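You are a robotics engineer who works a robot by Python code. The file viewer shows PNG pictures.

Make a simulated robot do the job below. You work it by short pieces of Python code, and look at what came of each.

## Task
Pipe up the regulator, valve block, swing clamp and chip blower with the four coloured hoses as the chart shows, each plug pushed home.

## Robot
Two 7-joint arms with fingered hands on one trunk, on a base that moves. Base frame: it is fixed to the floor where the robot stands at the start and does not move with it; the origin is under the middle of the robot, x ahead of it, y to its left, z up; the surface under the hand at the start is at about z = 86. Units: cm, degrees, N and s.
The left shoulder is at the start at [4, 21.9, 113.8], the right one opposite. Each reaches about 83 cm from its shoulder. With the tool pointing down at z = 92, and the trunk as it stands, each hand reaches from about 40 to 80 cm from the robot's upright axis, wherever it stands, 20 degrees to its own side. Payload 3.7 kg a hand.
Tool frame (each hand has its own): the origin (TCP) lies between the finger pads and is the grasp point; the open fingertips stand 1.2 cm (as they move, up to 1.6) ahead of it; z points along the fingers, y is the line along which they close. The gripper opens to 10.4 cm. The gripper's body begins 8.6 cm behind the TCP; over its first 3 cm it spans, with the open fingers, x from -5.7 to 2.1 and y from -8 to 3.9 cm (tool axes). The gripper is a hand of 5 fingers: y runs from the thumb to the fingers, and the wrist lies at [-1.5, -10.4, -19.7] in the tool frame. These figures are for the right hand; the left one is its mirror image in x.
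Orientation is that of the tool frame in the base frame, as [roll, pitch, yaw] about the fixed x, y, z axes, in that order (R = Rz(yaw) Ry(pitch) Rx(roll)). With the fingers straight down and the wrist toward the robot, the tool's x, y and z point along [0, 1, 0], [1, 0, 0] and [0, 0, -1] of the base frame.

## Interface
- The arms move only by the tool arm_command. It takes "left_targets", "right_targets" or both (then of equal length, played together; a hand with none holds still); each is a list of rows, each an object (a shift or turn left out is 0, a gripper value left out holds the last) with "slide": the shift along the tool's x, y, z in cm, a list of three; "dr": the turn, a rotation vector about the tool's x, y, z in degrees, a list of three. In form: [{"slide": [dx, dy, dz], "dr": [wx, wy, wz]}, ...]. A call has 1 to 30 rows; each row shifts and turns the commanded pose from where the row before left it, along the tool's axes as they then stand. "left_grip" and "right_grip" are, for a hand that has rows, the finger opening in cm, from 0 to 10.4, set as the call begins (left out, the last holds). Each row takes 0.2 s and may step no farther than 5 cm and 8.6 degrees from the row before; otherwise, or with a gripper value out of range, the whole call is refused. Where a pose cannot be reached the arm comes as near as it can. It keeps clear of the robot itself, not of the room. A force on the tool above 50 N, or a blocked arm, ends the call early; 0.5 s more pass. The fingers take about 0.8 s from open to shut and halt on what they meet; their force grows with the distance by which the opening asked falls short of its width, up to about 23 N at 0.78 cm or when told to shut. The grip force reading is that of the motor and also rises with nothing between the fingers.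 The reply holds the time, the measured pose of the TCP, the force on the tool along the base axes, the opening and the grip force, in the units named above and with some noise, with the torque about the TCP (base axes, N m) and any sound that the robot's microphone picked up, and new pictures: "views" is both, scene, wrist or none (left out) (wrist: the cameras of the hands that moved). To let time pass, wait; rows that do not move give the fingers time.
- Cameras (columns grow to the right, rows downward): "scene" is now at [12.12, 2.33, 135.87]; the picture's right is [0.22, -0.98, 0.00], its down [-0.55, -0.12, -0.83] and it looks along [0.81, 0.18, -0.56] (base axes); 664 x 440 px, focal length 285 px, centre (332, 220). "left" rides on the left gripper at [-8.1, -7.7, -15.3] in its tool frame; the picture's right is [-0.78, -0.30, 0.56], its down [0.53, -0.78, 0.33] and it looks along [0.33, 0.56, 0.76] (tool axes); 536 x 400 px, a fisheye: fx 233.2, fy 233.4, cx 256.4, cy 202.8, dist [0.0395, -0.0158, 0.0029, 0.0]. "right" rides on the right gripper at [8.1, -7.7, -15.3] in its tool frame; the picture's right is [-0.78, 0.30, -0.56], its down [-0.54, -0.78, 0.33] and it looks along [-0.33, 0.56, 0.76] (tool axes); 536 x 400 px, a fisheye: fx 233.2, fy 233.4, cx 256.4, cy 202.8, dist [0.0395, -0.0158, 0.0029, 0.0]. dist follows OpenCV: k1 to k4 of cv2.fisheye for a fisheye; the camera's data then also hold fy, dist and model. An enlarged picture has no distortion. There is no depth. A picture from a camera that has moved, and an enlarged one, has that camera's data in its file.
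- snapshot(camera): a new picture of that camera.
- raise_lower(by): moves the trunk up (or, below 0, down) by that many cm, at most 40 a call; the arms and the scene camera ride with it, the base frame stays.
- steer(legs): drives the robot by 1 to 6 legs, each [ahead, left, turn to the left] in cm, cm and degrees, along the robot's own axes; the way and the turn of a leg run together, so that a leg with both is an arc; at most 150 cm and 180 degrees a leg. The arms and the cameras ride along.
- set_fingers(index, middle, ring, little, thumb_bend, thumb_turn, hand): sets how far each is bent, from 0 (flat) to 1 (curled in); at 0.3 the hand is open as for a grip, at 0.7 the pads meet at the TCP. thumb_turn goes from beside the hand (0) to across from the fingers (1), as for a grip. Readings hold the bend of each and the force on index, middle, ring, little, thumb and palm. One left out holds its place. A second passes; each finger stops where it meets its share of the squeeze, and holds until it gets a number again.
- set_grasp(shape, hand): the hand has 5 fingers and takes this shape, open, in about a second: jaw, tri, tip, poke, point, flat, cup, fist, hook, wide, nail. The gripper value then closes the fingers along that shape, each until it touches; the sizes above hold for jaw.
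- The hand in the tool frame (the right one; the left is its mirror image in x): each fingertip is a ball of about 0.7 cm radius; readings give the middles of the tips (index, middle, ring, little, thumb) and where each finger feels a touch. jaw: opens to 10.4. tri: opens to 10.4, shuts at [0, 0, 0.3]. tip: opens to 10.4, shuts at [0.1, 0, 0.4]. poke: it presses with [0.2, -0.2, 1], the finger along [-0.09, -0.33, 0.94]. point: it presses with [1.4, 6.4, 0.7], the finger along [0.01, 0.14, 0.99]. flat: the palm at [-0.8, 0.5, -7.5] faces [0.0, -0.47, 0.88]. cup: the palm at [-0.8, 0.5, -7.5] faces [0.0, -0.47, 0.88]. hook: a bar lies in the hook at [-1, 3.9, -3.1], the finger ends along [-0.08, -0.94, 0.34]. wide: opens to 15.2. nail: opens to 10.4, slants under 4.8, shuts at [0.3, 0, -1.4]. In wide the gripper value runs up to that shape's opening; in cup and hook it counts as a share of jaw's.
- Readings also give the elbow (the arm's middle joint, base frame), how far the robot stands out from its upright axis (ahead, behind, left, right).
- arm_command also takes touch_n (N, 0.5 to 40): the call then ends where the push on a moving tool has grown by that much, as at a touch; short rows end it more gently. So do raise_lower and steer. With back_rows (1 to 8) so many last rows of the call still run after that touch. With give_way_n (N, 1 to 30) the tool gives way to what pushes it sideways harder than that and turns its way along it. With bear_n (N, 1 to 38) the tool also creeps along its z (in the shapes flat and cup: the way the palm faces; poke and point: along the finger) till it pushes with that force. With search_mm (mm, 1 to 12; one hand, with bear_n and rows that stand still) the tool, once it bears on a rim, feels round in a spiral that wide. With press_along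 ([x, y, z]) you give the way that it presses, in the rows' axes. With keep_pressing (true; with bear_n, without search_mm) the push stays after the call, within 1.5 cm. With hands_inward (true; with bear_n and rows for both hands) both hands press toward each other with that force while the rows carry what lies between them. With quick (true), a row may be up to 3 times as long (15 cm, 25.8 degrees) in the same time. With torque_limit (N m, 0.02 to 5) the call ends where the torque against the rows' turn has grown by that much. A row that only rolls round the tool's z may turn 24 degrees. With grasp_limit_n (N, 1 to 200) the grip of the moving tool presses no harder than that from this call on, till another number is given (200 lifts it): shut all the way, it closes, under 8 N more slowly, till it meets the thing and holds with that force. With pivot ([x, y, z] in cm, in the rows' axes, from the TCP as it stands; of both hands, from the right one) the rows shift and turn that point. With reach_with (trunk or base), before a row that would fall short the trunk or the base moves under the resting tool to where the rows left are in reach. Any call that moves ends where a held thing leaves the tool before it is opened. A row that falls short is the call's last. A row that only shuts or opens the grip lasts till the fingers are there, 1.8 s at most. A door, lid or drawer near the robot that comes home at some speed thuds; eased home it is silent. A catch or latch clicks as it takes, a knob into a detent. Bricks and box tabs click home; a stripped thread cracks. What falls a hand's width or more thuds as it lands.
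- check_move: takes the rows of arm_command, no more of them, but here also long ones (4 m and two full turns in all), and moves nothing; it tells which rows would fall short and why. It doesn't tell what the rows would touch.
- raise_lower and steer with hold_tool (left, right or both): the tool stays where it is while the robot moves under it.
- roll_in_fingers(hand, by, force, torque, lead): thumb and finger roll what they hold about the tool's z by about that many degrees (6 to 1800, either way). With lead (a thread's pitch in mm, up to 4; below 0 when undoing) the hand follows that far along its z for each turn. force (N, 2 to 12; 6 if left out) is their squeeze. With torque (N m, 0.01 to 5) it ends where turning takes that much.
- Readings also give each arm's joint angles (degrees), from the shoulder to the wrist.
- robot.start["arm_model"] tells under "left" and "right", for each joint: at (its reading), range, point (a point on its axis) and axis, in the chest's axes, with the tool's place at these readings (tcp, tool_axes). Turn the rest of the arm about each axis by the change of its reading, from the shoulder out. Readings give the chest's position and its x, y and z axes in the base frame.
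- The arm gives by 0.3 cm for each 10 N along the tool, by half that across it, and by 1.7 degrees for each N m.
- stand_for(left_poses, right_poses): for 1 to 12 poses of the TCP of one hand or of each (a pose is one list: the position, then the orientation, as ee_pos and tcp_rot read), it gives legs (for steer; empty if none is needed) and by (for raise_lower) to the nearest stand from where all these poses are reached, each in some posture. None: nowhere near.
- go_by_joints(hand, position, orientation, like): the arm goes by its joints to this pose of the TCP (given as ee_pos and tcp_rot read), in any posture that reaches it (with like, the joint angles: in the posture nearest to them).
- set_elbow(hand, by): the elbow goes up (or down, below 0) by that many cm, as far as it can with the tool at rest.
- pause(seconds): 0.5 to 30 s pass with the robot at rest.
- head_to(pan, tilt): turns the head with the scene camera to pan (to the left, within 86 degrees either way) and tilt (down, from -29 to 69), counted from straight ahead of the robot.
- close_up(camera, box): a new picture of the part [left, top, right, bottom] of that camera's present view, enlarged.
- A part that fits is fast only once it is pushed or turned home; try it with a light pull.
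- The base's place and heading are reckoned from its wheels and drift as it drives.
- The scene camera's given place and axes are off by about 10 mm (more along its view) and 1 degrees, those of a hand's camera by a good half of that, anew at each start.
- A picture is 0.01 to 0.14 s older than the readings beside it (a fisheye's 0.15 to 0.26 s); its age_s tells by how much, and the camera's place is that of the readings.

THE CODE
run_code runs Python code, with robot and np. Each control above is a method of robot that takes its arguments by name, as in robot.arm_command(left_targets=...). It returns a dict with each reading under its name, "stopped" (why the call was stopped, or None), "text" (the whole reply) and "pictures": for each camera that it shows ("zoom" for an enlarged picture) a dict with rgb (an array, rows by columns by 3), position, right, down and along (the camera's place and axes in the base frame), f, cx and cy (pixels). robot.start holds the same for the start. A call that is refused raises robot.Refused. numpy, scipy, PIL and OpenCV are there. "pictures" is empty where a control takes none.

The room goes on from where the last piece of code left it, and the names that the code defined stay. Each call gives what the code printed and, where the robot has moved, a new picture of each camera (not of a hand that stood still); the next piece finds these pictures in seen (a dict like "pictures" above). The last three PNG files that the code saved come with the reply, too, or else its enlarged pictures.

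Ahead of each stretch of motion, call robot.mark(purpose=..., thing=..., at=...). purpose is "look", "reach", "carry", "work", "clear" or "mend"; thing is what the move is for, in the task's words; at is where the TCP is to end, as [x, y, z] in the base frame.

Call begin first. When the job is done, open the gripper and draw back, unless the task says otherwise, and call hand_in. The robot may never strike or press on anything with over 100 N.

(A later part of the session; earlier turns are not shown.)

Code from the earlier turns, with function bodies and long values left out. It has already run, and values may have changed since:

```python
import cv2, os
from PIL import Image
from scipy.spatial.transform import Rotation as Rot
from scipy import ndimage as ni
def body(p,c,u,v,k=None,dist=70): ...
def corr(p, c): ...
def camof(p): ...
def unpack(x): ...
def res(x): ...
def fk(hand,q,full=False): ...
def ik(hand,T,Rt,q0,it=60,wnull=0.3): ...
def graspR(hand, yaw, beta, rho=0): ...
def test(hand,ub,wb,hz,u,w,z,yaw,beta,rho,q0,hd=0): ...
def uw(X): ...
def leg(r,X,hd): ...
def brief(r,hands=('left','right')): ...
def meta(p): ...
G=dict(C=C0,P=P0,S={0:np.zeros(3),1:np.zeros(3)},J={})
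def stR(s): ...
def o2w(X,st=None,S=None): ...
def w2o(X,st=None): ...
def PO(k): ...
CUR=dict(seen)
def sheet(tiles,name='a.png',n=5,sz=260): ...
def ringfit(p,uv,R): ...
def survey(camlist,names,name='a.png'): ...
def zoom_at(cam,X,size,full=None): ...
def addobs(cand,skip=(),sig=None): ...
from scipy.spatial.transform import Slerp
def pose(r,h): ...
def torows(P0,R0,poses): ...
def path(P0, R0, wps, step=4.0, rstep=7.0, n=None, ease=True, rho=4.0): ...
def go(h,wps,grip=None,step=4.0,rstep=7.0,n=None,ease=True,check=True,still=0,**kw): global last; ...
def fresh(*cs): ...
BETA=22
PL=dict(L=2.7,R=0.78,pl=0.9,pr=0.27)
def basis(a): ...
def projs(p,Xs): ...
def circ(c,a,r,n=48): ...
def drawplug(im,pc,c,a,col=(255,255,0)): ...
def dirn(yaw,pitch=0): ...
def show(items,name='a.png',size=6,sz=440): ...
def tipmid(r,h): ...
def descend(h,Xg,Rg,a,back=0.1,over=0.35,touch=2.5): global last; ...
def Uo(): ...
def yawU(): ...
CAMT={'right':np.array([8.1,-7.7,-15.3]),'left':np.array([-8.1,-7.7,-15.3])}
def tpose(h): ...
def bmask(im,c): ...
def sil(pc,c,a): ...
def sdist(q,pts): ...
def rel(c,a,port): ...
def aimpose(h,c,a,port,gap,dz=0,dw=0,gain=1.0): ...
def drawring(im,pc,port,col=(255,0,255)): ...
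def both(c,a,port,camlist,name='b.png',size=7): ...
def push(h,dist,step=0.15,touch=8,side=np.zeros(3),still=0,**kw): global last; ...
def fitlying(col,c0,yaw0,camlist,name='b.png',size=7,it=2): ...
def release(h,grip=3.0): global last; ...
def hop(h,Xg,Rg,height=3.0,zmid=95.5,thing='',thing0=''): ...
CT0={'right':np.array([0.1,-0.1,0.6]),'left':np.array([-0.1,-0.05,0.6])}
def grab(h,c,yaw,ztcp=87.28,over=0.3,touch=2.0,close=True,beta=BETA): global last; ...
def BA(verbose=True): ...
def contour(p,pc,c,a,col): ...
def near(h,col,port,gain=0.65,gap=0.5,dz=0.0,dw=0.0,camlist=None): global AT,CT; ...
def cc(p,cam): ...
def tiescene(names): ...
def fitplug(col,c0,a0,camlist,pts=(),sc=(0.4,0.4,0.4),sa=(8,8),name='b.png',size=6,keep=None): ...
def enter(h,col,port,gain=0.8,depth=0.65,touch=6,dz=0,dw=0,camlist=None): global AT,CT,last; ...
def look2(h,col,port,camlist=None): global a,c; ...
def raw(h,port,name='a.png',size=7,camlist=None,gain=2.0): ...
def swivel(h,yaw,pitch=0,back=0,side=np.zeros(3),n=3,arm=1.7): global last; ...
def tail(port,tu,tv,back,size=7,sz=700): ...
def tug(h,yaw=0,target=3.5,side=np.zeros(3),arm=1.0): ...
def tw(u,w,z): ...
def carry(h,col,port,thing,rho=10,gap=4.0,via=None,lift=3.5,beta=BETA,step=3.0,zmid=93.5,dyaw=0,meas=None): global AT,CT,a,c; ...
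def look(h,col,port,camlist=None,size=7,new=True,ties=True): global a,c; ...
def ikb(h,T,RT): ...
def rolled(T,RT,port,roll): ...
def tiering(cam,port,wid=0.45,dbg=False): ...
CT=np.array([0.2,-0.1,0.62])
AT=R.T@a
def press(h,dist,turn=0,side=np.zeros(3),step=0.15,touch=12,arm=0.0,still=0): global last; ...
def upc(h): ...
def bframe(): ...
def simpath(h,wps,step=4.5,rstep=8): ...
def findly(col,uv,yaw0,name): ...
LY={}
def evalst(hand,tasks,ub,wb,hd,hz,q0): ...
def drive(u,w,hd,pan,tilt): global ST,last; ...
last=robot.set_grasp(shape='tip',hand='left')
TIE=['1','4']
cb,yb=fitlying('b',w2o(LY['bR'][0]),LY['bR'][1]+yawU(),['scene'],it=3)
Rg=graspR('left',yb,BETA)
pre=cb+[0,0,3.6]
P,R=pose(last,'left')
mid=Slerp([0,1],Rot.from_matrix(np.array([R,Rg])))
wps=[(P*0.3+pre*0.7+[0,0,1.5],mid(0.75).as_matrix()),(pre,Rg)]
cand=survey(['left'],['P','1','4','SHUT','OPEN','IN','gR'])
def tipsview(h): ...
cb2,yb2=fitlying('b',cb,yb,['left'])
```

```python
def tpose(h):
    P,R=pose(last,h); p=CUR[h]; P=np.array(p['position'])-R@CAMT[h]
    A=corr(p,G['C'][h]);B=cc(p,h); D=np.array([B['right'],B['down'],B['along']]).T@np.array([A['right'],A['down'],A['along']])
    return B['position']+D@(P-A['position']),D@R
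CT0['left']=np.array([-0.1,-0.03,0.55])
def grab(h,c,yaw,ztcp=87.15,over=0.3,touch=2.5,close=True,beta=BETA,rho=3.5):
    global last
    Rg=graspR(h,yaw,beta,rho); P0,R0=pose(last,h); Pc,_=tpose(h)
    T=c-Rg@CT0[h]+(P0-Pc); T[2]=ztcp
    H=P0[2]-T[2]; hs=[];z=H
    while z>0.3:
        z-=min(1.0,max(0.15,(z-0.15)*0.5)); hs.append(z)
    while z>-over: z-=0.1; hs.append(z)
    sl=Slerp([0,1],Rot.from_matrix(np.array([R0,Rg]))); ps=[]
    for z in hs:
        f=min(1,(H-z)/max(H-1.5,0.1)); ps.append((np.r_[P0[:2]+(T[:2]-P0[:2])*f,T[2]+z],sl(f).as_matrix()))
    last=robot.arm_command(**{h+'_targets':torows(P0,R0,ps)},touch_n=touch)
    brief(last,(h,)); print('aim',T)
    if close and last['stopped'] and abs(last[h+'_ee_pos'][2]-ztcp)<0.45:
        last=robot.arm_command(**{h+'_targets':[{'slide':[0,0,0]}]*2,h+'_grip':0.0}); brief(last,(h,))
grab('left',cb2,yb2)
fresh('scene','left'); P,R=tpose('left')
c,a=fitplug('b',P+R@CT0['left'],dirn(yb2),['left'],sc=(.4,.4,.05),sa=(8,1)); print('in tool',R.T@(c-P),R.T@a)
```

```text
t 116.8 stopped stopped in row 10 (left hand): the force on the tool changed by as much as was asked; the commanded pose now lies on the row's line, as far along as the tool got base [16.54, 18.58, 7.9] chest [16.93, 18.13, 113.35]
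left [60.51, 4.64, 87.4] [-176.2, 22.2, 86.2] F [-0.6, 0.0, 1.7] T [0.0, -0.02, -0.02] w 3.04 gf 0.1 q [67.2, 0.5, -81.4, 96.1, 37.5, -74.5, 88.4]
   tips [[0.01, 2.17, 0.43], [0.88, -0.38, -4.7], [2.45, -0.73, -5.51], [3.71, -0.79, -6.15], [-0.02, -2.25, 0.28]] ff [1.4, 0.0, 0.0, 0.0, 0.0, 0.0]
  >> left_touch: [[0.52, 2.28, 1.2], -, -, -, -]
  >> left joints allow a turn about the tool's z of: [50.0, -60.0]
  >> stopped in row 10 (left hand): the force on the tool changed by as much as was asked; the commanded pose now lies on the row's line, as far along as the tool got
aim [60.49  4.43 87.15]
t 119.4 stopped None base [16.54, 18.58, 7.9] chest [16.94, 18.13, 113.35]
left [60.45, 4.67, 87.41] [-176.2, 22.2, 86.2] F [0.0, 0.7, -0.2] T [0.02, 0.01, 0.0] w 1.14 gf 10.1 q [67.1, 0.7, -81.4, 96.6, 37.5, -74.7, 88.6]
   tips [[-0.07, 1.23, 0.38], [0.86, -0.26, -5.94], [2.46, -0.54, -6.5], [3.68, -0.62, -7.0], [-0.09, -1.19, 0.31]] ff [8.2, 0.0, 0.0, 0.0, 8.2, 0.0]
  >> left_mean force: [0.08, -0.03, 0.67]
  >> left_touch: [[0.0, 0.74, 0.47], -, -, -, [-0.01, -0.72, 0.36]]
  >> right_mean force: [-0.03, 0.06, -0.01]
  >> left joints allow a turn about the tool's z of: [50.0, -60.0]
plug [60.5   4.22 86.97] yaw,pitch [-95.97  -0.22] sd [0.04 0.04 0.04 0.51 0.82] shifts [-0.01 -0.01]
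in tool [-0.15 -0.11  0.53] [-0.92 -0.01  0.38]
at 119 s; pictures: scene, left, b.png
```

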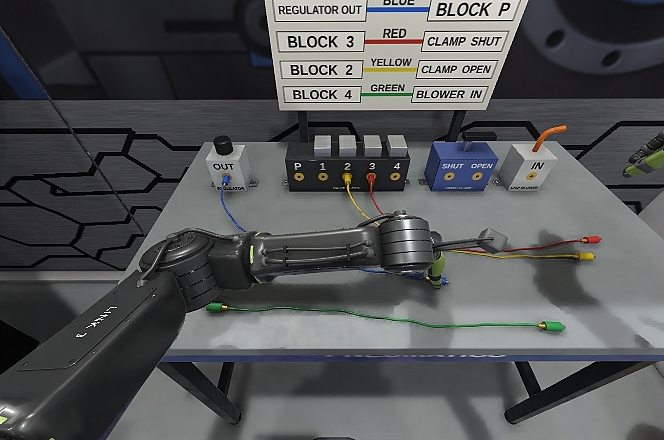

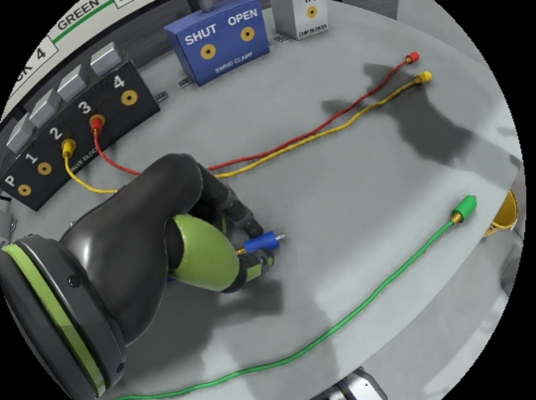

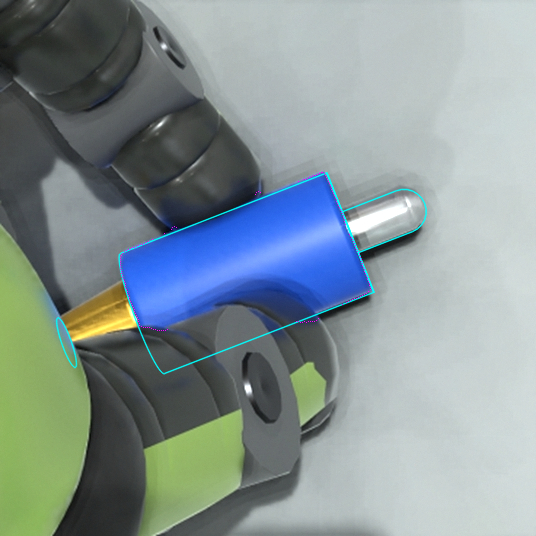

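```python
ok=carry('left','b','P','right plug of the blue hose to block port P',rho=30,gap=3.2,via=[(tw(67,3,94.5),0.42),(tw(76,18,95),0.85)],dyaw=0,meas=(R.T@(c-P),R.T@a))
if ok:
    TIE=['4','SHUT','OPEN']
    Image.fromarray(zoom_at('scene',PO('P')-Uo()*3,14)['rgb']).save('c.png')
    look('left','b','P',new=False)
```

```text
21 every row is in reach
left fingertips at the last pose, as now bent (base frame): [[78.1, 36.7, 90.3], [74.6, 37.7, 95.8], [73.0, 37.1, 95.9], [71.7, 36.9, 95.9], [78.3, 34.6, 91.6]]
rows 21 miss [-0.03 -0.07  0.05] [-0.06 -0.09 -0.14]
t 124.1 stopped None base [16.54, 18.58, 7.9] chest [16.98, 18.27, 113.15]
left [77.97, 35.74, 91.21] [-148.0, 19.0, -160.8] F [0.1, -0.1, -0.3] T [0.02, -0.04, 0.01] w 1.18 gf 10.3 q [75.3, 17.1, -67.0, 72.1, 51.2, -97.1, 148.6]
   tips [[-0.07, 1.23, 0.38], [0.86, -0.26, -5.94], [2.45, -0.44, -6.49], [3.68, -0.62, -7.0], [0.03, -1.18, 0.2]] ff [7.7, 0.0, 0.1, 0.1, 7.9, 0.1]
  >> left_touch: [[-0.11, 0.79, 0.45], -, -, -, [0.01, -0.63, 0.41]]
  >> left joints allow a turn about the tool's z of: [240.0, -60.0]
ring shift left [-0.16 -0.08 -0.03] extent ratio 1.02
scene shifts [-0.01  0.01 -0.01] [-0.    0.01 -0.  ] [-0.    0.02  0.  ]
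plug [78.16 35.45 90.63] yaw,pitch [7.76 2.19] sd [0.04 0.03 0.05 0.27 0.71] shifts [ 0.03  0.01 -0.02  0.04]
pin tip - port (along,left,up) [-3.43 -0.03 -0.12] yaw err -0.1 pitch 2.2
in tool [ 0.14 -0.05  0.71] [-0.94 -0.02  0.34] was [-0.15 -0.11  0.53] [-0.92 -0.01  0.38]
at 124 s; pictures: scene, left, c.png, a.png, b.png
```

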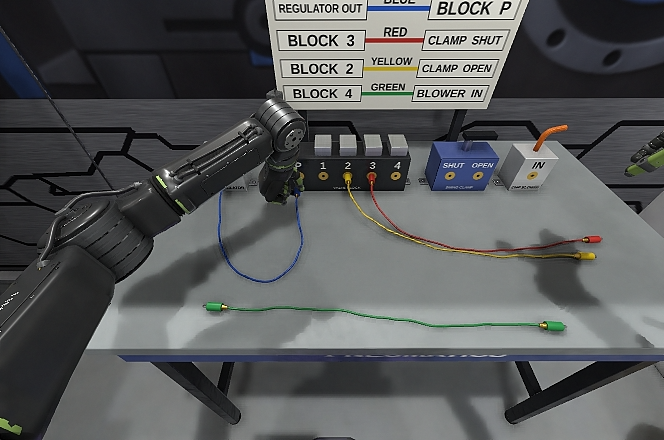

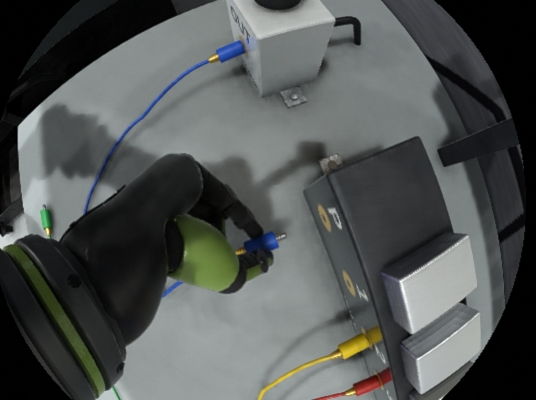

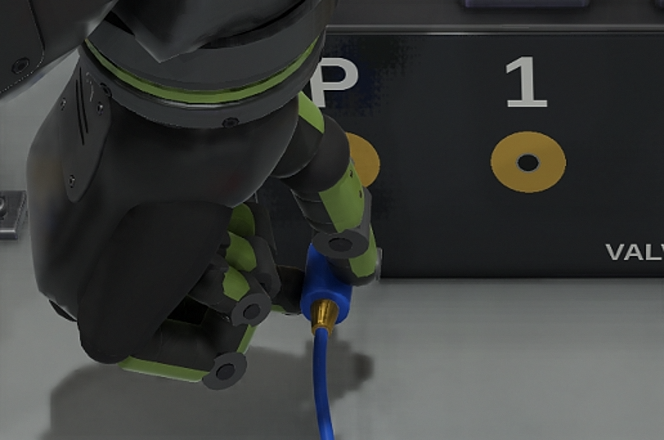

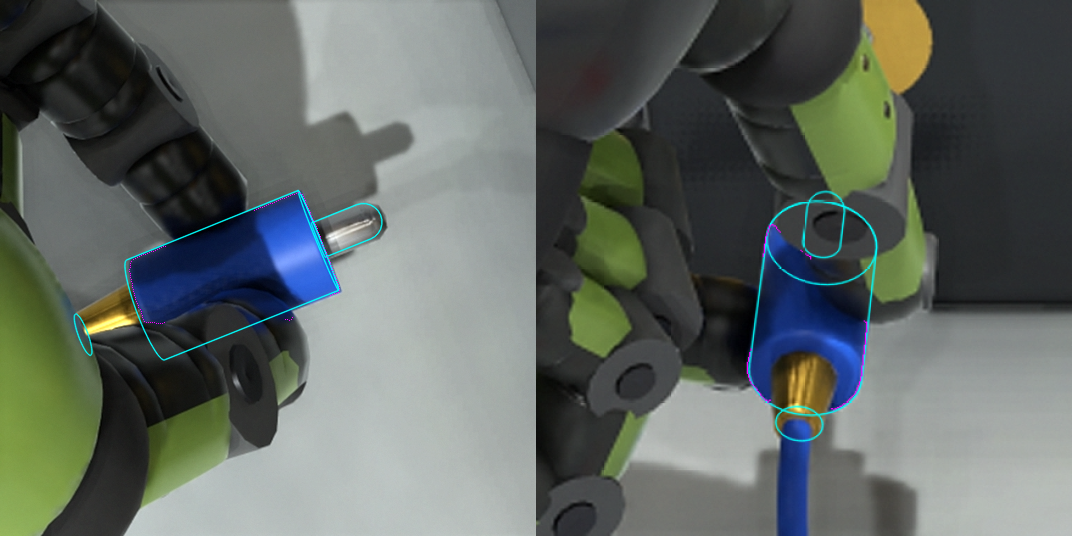

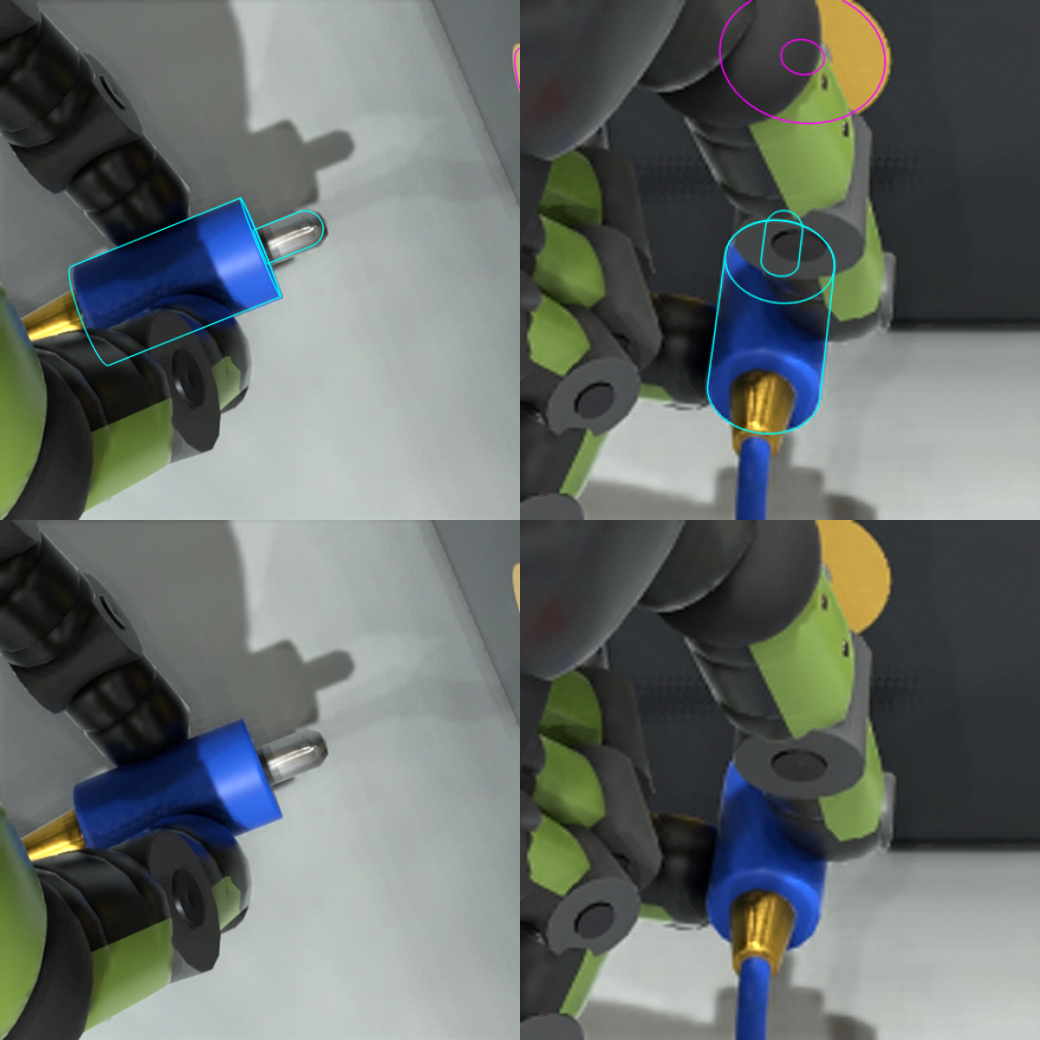

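```python
def axes(h):
    R=pose(last,h)[1]; u=Uo(); y=R[:,1]-u*(R[:,1]@u); y/=np.linalg.norm(y); up=np.cross(y,u); 
    return u,y,(up if up[2]>0 else -up)
def aimpose(h,c,a,port,gap,dz=0,dw=0,gain=1.0,bias=(2,2)):
    P,R=pose(last,h); u,y,up=axes(h); w=np.cross([0,0,1],u)
    t=u+np.tan(np.radians(bias[0]))*y-np.tan(np.radians(bias[1]))*up; t/=np.linalg.norm(t)
    ax=np.cross(a,t); ang=np.arcsin(np.linalg.norm(ax))*gain; dR=Rot.from_rotvec(ax/np.linalg.norm(ax)*ang).as_matrix()
    tip=c+a*(PL['L']/2+PL['pl']); T=PO(port)-u*gap+[0,0,dz]+w*dw
    return T-dR@(tip-P),dR@R
def near(h,col,port,gain=0.7,gap=0.45,dz=0.0,dw=0.0,camlist=None,n=5,bias=(2,2)):
    global CT,AT
    P,R=tpose(h); CT=R.T@(c-P); AT=R.T@a
    T,RT=aimpose(h,c,a,port,gap,dz=dz,dw=dw,gain=gain,bias=bias)
    go(h,[(T,RT)],n=n,check=False)
    look(h,col,port,camlist)
TIE=['1','4','SHUT']
near('left','b','P')
```

```text
rows 5 miss [-0.   -0.02  0.02] [ 0.15 -0.14 -0.17]
t 125.4 stopped None base [16.54, 18.58, 7.9] chest [17.01, 18.25, 113.15]
left [80.95, 36.14, 91.49] [-148.8, 15.8, -160.6] F [0.3, 0.7, -0.1] T [-0.03, 0.0, -0.02] w 1.03 gf 9.8 q [78.8, 10.5, -66.5, 55.3, 52.4, -95.3, 140.5]
   tips [[-0.07, 1.23, 0.38], [0.86, -0.26, -5.94], [2.45, -0.44, -6.49], [3.68, -0.62, -7.0], [-0.15, -1.09, 0.31]] ff [7.7, 0.0, 0.1, 0.0, 7.7, 0.1]
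  >> left_touch: [[0.03, 0.83, 0.52], -, -, -, [-0.04, -0.58, 0.35]]
  >> left joints allow a turn about the tool's z of: [200.0, -30.0]
ring shift left [ 0.18 -0.09  0.01] extent ratio 0.16
scene shifts [-0.02  0.01 -0.02] [-0.01  0.01 -0.01] [-0.01  0.01 -0.01]
plug [81.41 35.92 90.61] yaw,pitch [8.26 0.66] sd [0.04 0.03 0.04 0.25 0.6 ] shifts [ 0.01 -0.08  0.07  0.06]
pin tip - port (along,left,up) [-0.14  0.01 -0.2 ] yaw err 0.4 pitch 0.7
in tool [0.15 0.06 0.96] [-0.95 -0.03  0.32] was [-0.04 -0.01  0.72] [-0.94 -0.02  0.34]
at 125 s; pictures: scene, left, a.png, b.png
```

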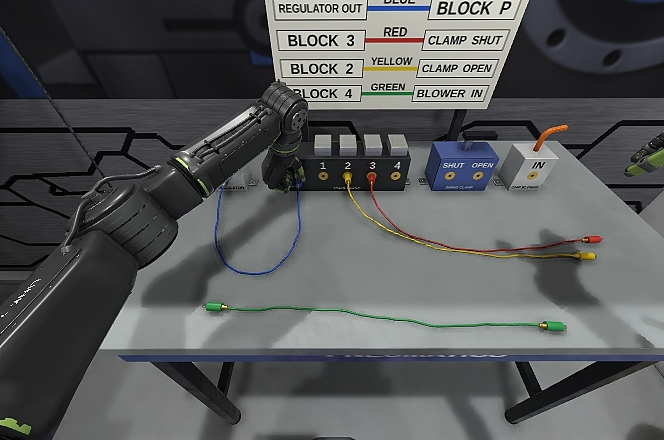

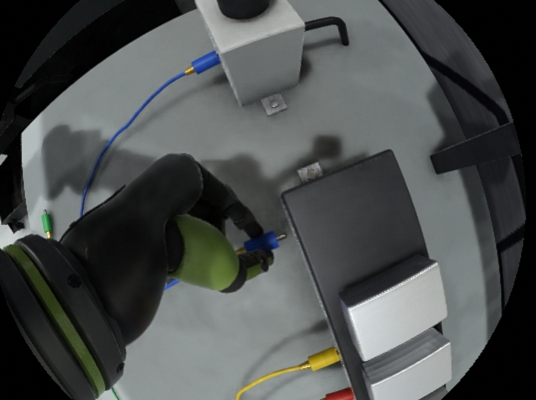

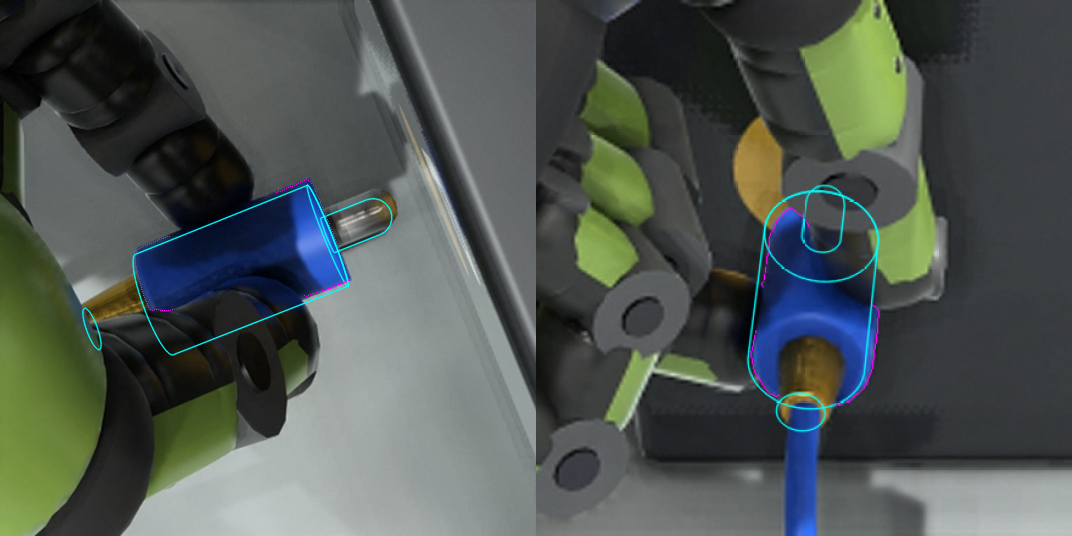

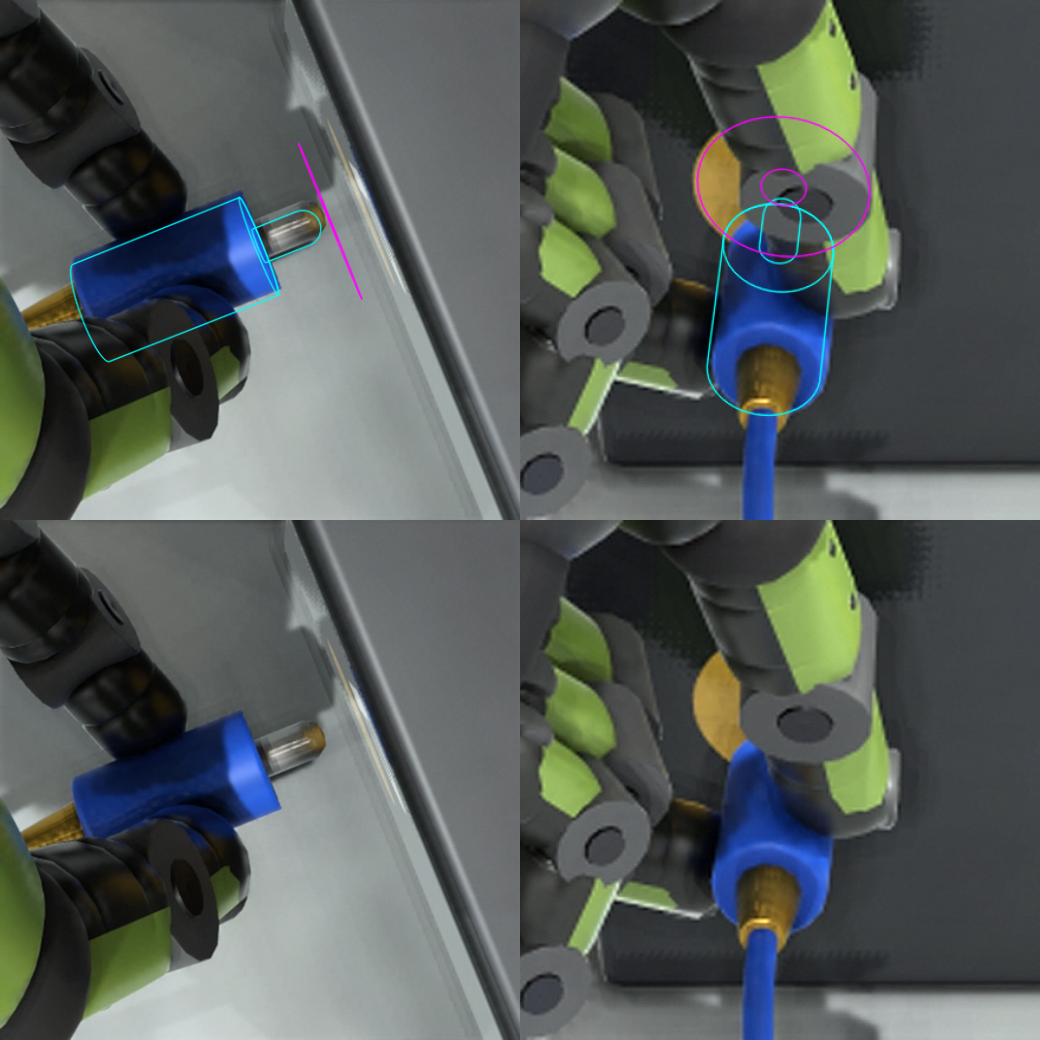

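```python
def tiering(cam,port,wid=0.45,seed=None):
    G['shift'].pop(cam,None); d0=np.zeros(3)
    X=PO(port); p=zoom_at(cam,X,5); pc=cc(p,cam)
    if seed is not None:
        d0=-(seed[0]*pc['right']+seed[1]*pc['down']); pc['position']=pc['position']+d0
    dep=(X-pc['position'])@pc['along']; scale=p['f']/dep
    q=projs(pc,circ(X,Uo(),1.24,180)); E=np.linalg.svd(q-q.mean(0),full_matrices=False)[2]; B=q@E.T
    H,Wd=p['rgb'].shape[:2]; gx,gy=np.meshgrid(np.arange(Wd),np.arange(H)); g0=gx*E[0,0]+gy*E[0,1]; g1=gx*E[1,0]+gy*E[1,1]
    reg=(g0>B[:,0].min()-wid*scale)&(g0<B[:,0].max()+wid*scale)&(g1>B[:,1].min()-0.3*scale)&(g1<B[:,1].max()+0.3*scale)
    f=cv2.GaussianBlur(p['rgb'],(0,0),1.0).astype(float); d=(f[...,0]-f[...,2])*reg*(f[...,1]>0.7*f[...,0])
    m=d>max(5,0.3*np.percentile(d[reg],98)); lab,n=ni.label(m,np.ones((3,3))); ar=np.array([(lab==i).sum() for i in range(1,n+1)])
    i0=max(range(1,n+1),key=lambda i:np.ptp(g0[lab==i]))
    c1=g1[lab==i0].mean(); keep=[i for i in range(1,n+1) if ar[i-1]>0.04*ar[i0-1] and abs(g1[lab==i].mean()-c1)<0.12*scale+0.5*np.ptp(B[:,1])]
    m=np.isin(lab,keep); A=np.c_[g0[m],g1[m]]
    e=((A.max(0)+A.min(0))-(B.max(0)+B.min(0)))/2@E; ext=np.ptp(A[:,0])/np.ptp(B[:,0])
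    dl=d0-(e[0]*pc['right']+e[1]*pc['down'])/scale; v=(X-pc['position']);v/=np.linalg.norm(v); dl-=v*(dl@v)
    print('ring shift',cam,dl,'extent ratio',round(ext,2))
    if 0.88<ext<1.1 and np.linalg.norm(dl)<0.9: G['shift'][cam]=(np.array(p['position']),dl); return True
    return False
def tieauto(cam,port):
    for seed in (None,(0.35,-0.15),(-0.35,-0.15),(0.35,0.15),(-0.35,0.15)):
        try:
            if tiering(cam,port,seed=seed): return True
        except Exception as ex: print('no ring',ex)
    return False
def look(h,col,port,camlist=None,size=7,new=True,ties=True):
    global c,a
    camlist=camlist or [h,'scene']
    if new: fresh(*set(camlist+[h]))
    for cam in camlist:
        if cam=='scene': tiescene(TIE)
        elif ties: tieauto(cam,port)
    P,R=tpose(h)
    c,a=fitplug(col,P+R@CT,R@AT,camlist,sc=(.3,.3,.25),sa=(5,4),size=size,name='a.png'); rel(c,a,port); print('in tool',R.T@(c-P),R.T@a,'was',CT,AT)
    both(c,a,port,camlist)
look('left','b','P',new=False)
```

```text
ring shift left [ 0.19 -0.09  0.01] extent ratio 0.15
ring shift left [-0.48 -0.18  0.01] extent ratio 0.94
scene shifts [-0.02  0.01 -0.02] [-0.01  0.01 -0.01] [-0.01  0.01 -0.01]
plug [81.   35.78 90.86] yaw,pitch [ 8.26 -0.77] sd [0.04 0.03 0.04 0.25 0.58] shifts [-0.01 -0.05  0.06  0.01]
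pin tip - port (along,left,up) [-0.57 -0.07 -0.  ] yaw err 0.4 pitch -0.8
in tool [ 0.01 -0.04  0.77] [-0.94 -0.02  0.34] was [-0.04 -0.01  0.72] [-0.94 -0.02  0.34]
at 125 s; pictures: a.png, b.png
```

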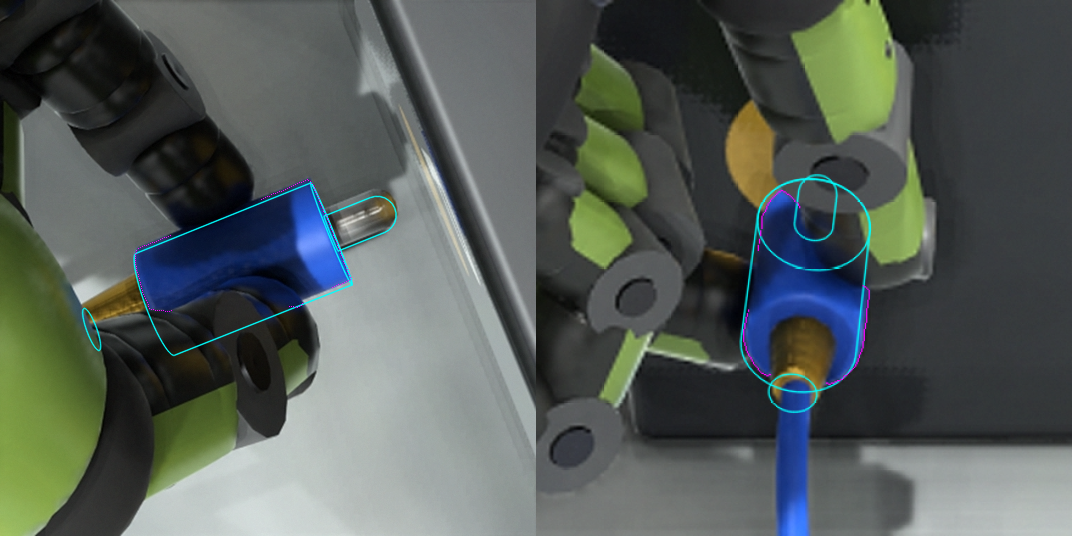

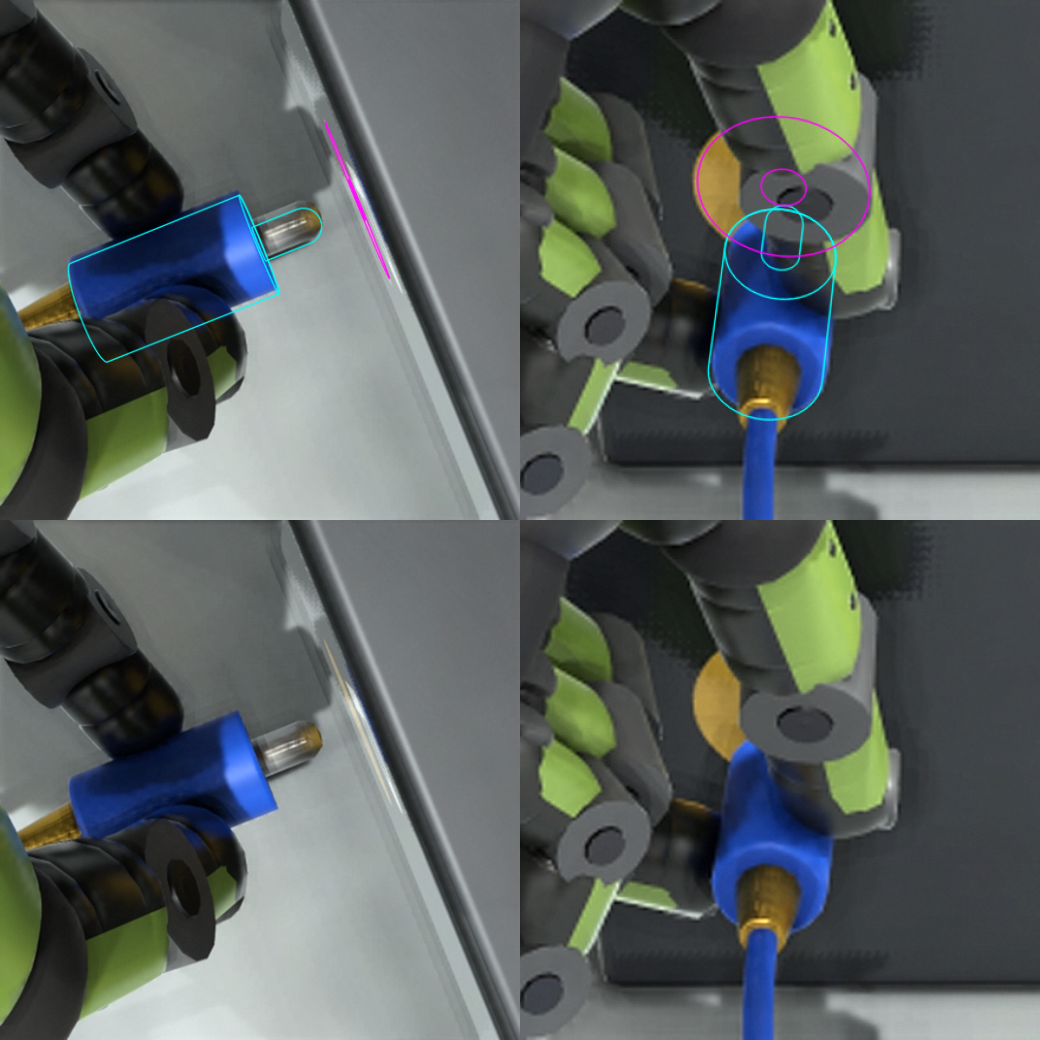

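```python
THING='right plug of the blue hose into block port P'
robot.mark(purpose='work',thing=THING,at=[float(v) for v in pose(last,'left')[0]+Uo()*1.5])
w_=np.cross([0,0,1],Uo())
press('left',1.2,side=0.04*w_,touch=6)
raw('left','P',gain=1.8)
```

```text
t 127.5 stopped stopped in row 8 (left hand): the force on the tool changed by as much as was asked; the commanded pose now lies on the row's line, as far along as the tool got base [16.54, 18.58, 7.9] chest [16.96, 18.26, 113.15]
left [81.65, 36.5, 91.52] [-149.0, 15.7, -160.5] F [-1.1, 0.2, 1.2] T [0.03, 0.01, 0.0] w 0.98 gf 22.8 q [79.4, 9.4, -66.3, 52.1, 52.1, -94.2, 138.8]
   tips [[-0.09, 1.07, 0.42], [0.86, -0.26, -5.94], [2.45, -0.44, -6.49], [3.68, -0.62, -7.0], [0.08, -0.98, 0.17]] ff [18.4, 0.1, 0.0, 0.0, 19.1, 0.1]
  >> left_touch: [[0.07, 0.81, 0.48], -, -, -, [0.09, -0.59, 0.43]]
  >> left joints allow a turn about the tool's z of: [190.0, -20.0]
  >> stopped in row 8 (left hand): the force on the tool changed by as much as was asked; the commanded pose now lies on the row's line, as far along as the tool got
went [0.74 0.26 0.03] F [-1.06  0.35  1.2 ]
at 127 s; pictures: scene, left, a.png
```

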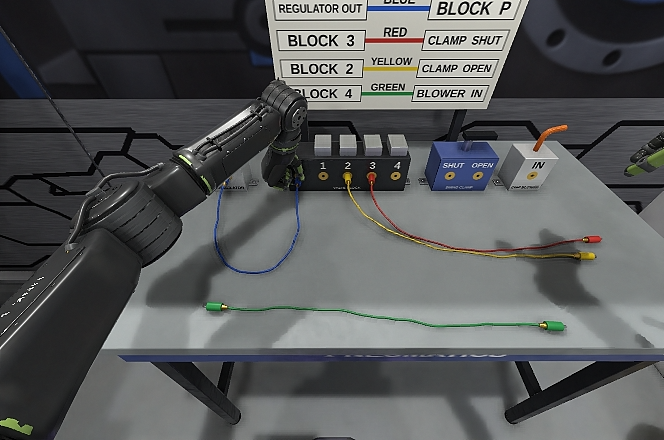

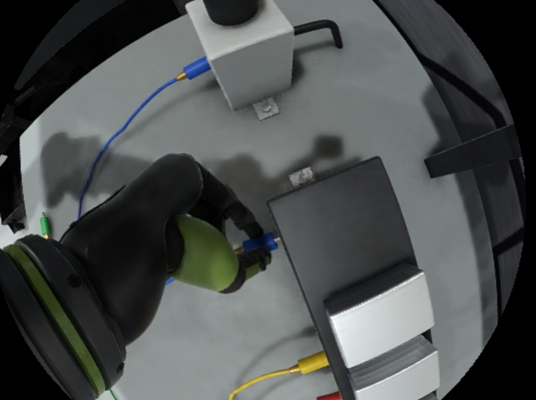

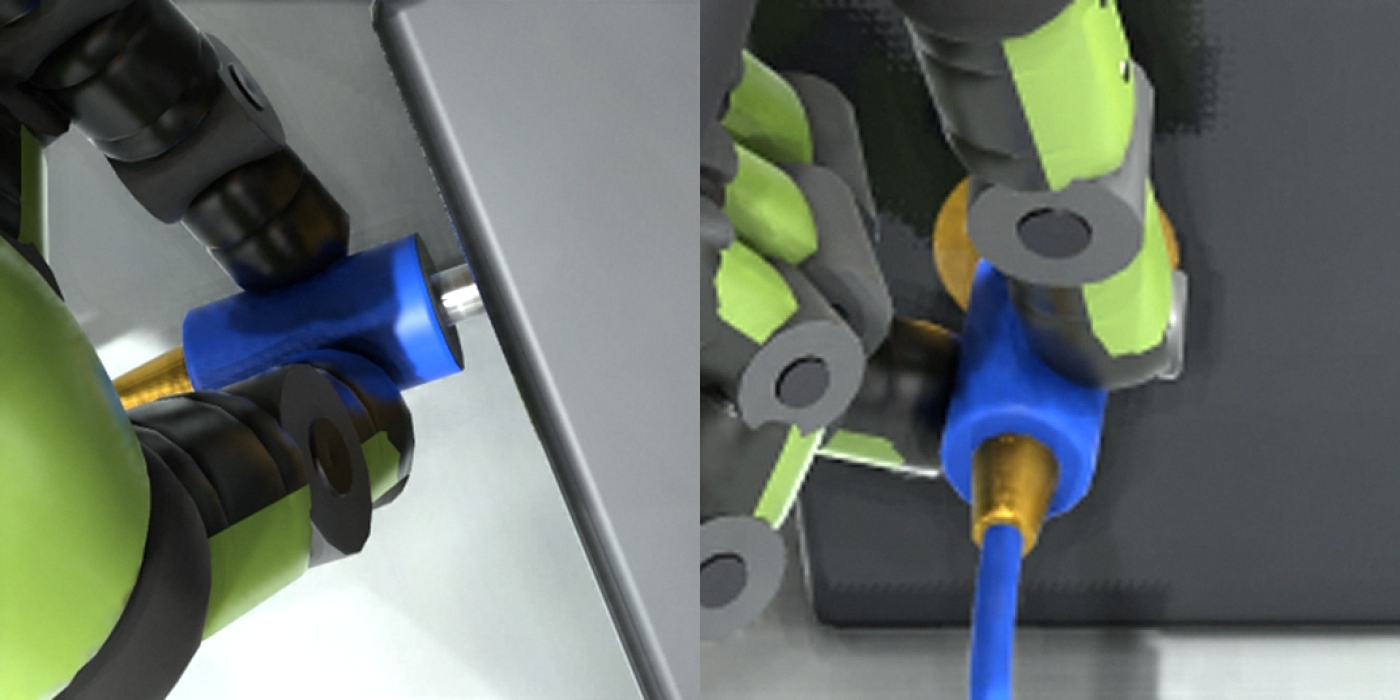

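```python
def press(h,dist,turn=0,side=np.zeros(3),climb=0.0,step=0.15,touch=12,arm=0.0,still=0):
    global last
    P0,R0=pose(last,h); u,y,up=axes(h); w=np.cross([0,0,1],u); piv=P0+R0@CT0[h]+u*arm; n=int(np.ceil(abs(dist)/step)); ps=[]
    ax=np.cross(u,y)
    for i in range(1,n+1):
        f=i/n; D=Rot.from_rotvec(ax*np.radians(turn*f)).as_matrix(); g=min(1,f*1.5)
        ps.append((piv+D@(P0-piv)+u*dist*f+np.array(side)*min(1,i/2)+up*climb*g,D@R0))
    kw={'touch_n':touch} if touch else {}
    last=robot.arm_command(**{h+'_targets':torows(P0,R0,ps)+[{'slide':[0,0,0]}]*still},**kw); brief(last,(h,))
    F=np.array(last.get(h+'_mean force',last[h+'_force']) if still else last[h+'_force']); d=pose(last,h)[0]-P0; print('went (u,index,up)',np.array([d@u,d@y,d@up]),'F',np.array([F@u,F@y,F@up]))
u,y,up=axes('left')
press('left',1.45,turn=4,side=-0.1*y+0.1*up,climb=0.18,touch=15)
raw('left','P',gain=1.8)
```

```text
t 130.0 stopped None base [16.55, 18.59, 8.0] chest [16.77, 18.35, 113.06]
left [82.99, 36.88, 92.28] [-149.4, 13.8, -157.0] F [-5.8, 2.4, 7.1] T [0.03, 0.06, -0.04] w 0.92 gf 4.9 q [82.6, 3.6, -65.8, 38.6, 52.2, -93.6, 135.8]
   tips [[-0.21, 0.55, 0.19], [0.81, -0.28, -5.76], [2.45, -0.44, -6.49], [3.67, -0.46, -7.05], [-0.09, -0.28, -0.06]] ff [0.0, 0.0, 0.0, 0.0, 0.0, 0.0]
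  >> left joints allow a turn about the tool's z of: [190.0, -10.0]
  >> heard: snap
went (u,index,up) [ 1.38 -0.21  0.76] F [-5.42 -0.77  7.74]
at 130 s; pictures: scene, left, a.png
```

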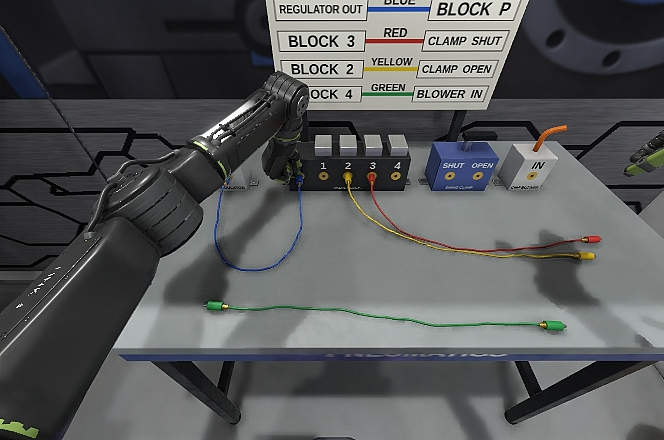

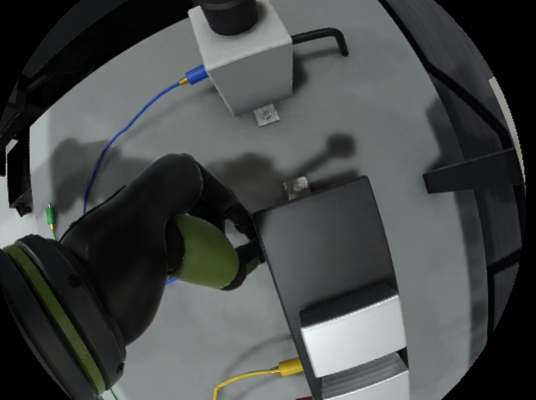

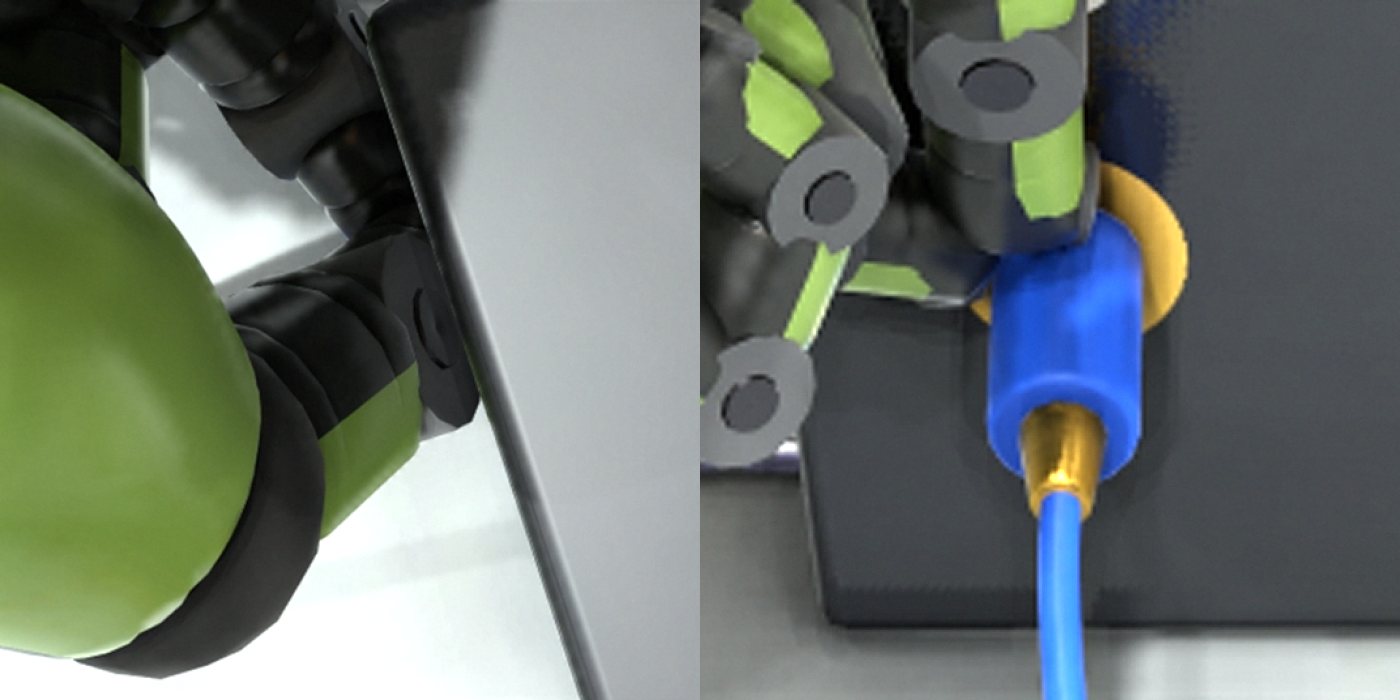

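```python
P0,R0=pose(last,'left'); u,y,up=axes('left')
robot.mark(purpose='mend',thing='right plug of the blue hose, slipped from the pinch in block port P',at=[float(v) for v in P0-u*0.7-up*0.8])
last=robot.arm_command(left_targets=torows(P0,R0,[(P0-u*0.4,R0),(P0-u*0.75,R0),(P0-u*0.75,R0),(P0-u*0.75,R0)]),left_grip=2.5); brief(last,('left',))
raw('left','P',gain=1.8); tiescene(TIE); P,R=tpose('left')
c,a=fitplug('b',PO('P')-Uo()*1.35,Uo(),['left','scene'],sc=(.1,.1,.1),sa=(4,4)); rel(c,a,'P'); print(R.T@(c-P),R.T@(c-pose(last,'left')[0]))
```

```text
t 131.1 stopped None base [16.54, 18.58, 7.9] chest [17.03, 18.34, 113.14]
left [82.58, 36.5, 91.87] [-149.3, 13.8, -157.2] F [0.2, -0.5, -0.1] T [-0.01, 0.02, 0.01] w 2.32 gf 0.0 q [81.4, 5.3, -65.6, 43.4, 52.2, -94.9, 138.1]
   tips [[0.03, 2.02, 0.41], [0.84, -0.38, -4.74], [2.45, -0.66, -5.57], [3.66, -0.82, -6.23], [0.02, -2.13, 0.29]] ff [0.0, 0.1, 0.0, 0.0, 0.0, 0.0]
  >> left_mean force: [-0.26, -0.07, 0.03]
  >> right_mean force: [-0.04, -0.45, -0.1]
  >> left joints allow a turn about the tool's z of: [190.0, -10.0]
scene shifts [-0.02 -0.   -0.02] [-0.01  0.01 -0.01] [-0.    0.01 -0.  ]
plug [82.45 36.04 90.72] yaw,pitch [10.46  6.47] sd [0.03 0.03 0.04 0.34 1.02] shifts [ 0.01 -0.03  0.04  0.02]
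pin tip - port (along,left,up) [0.89 0.06 0.14] yaw err 2.6 pitch 6.5
[0.51 0.14 1.09] [0.56 0.21 1.09]
at 131 s; pictures: scene, left, a.png, b.png
```

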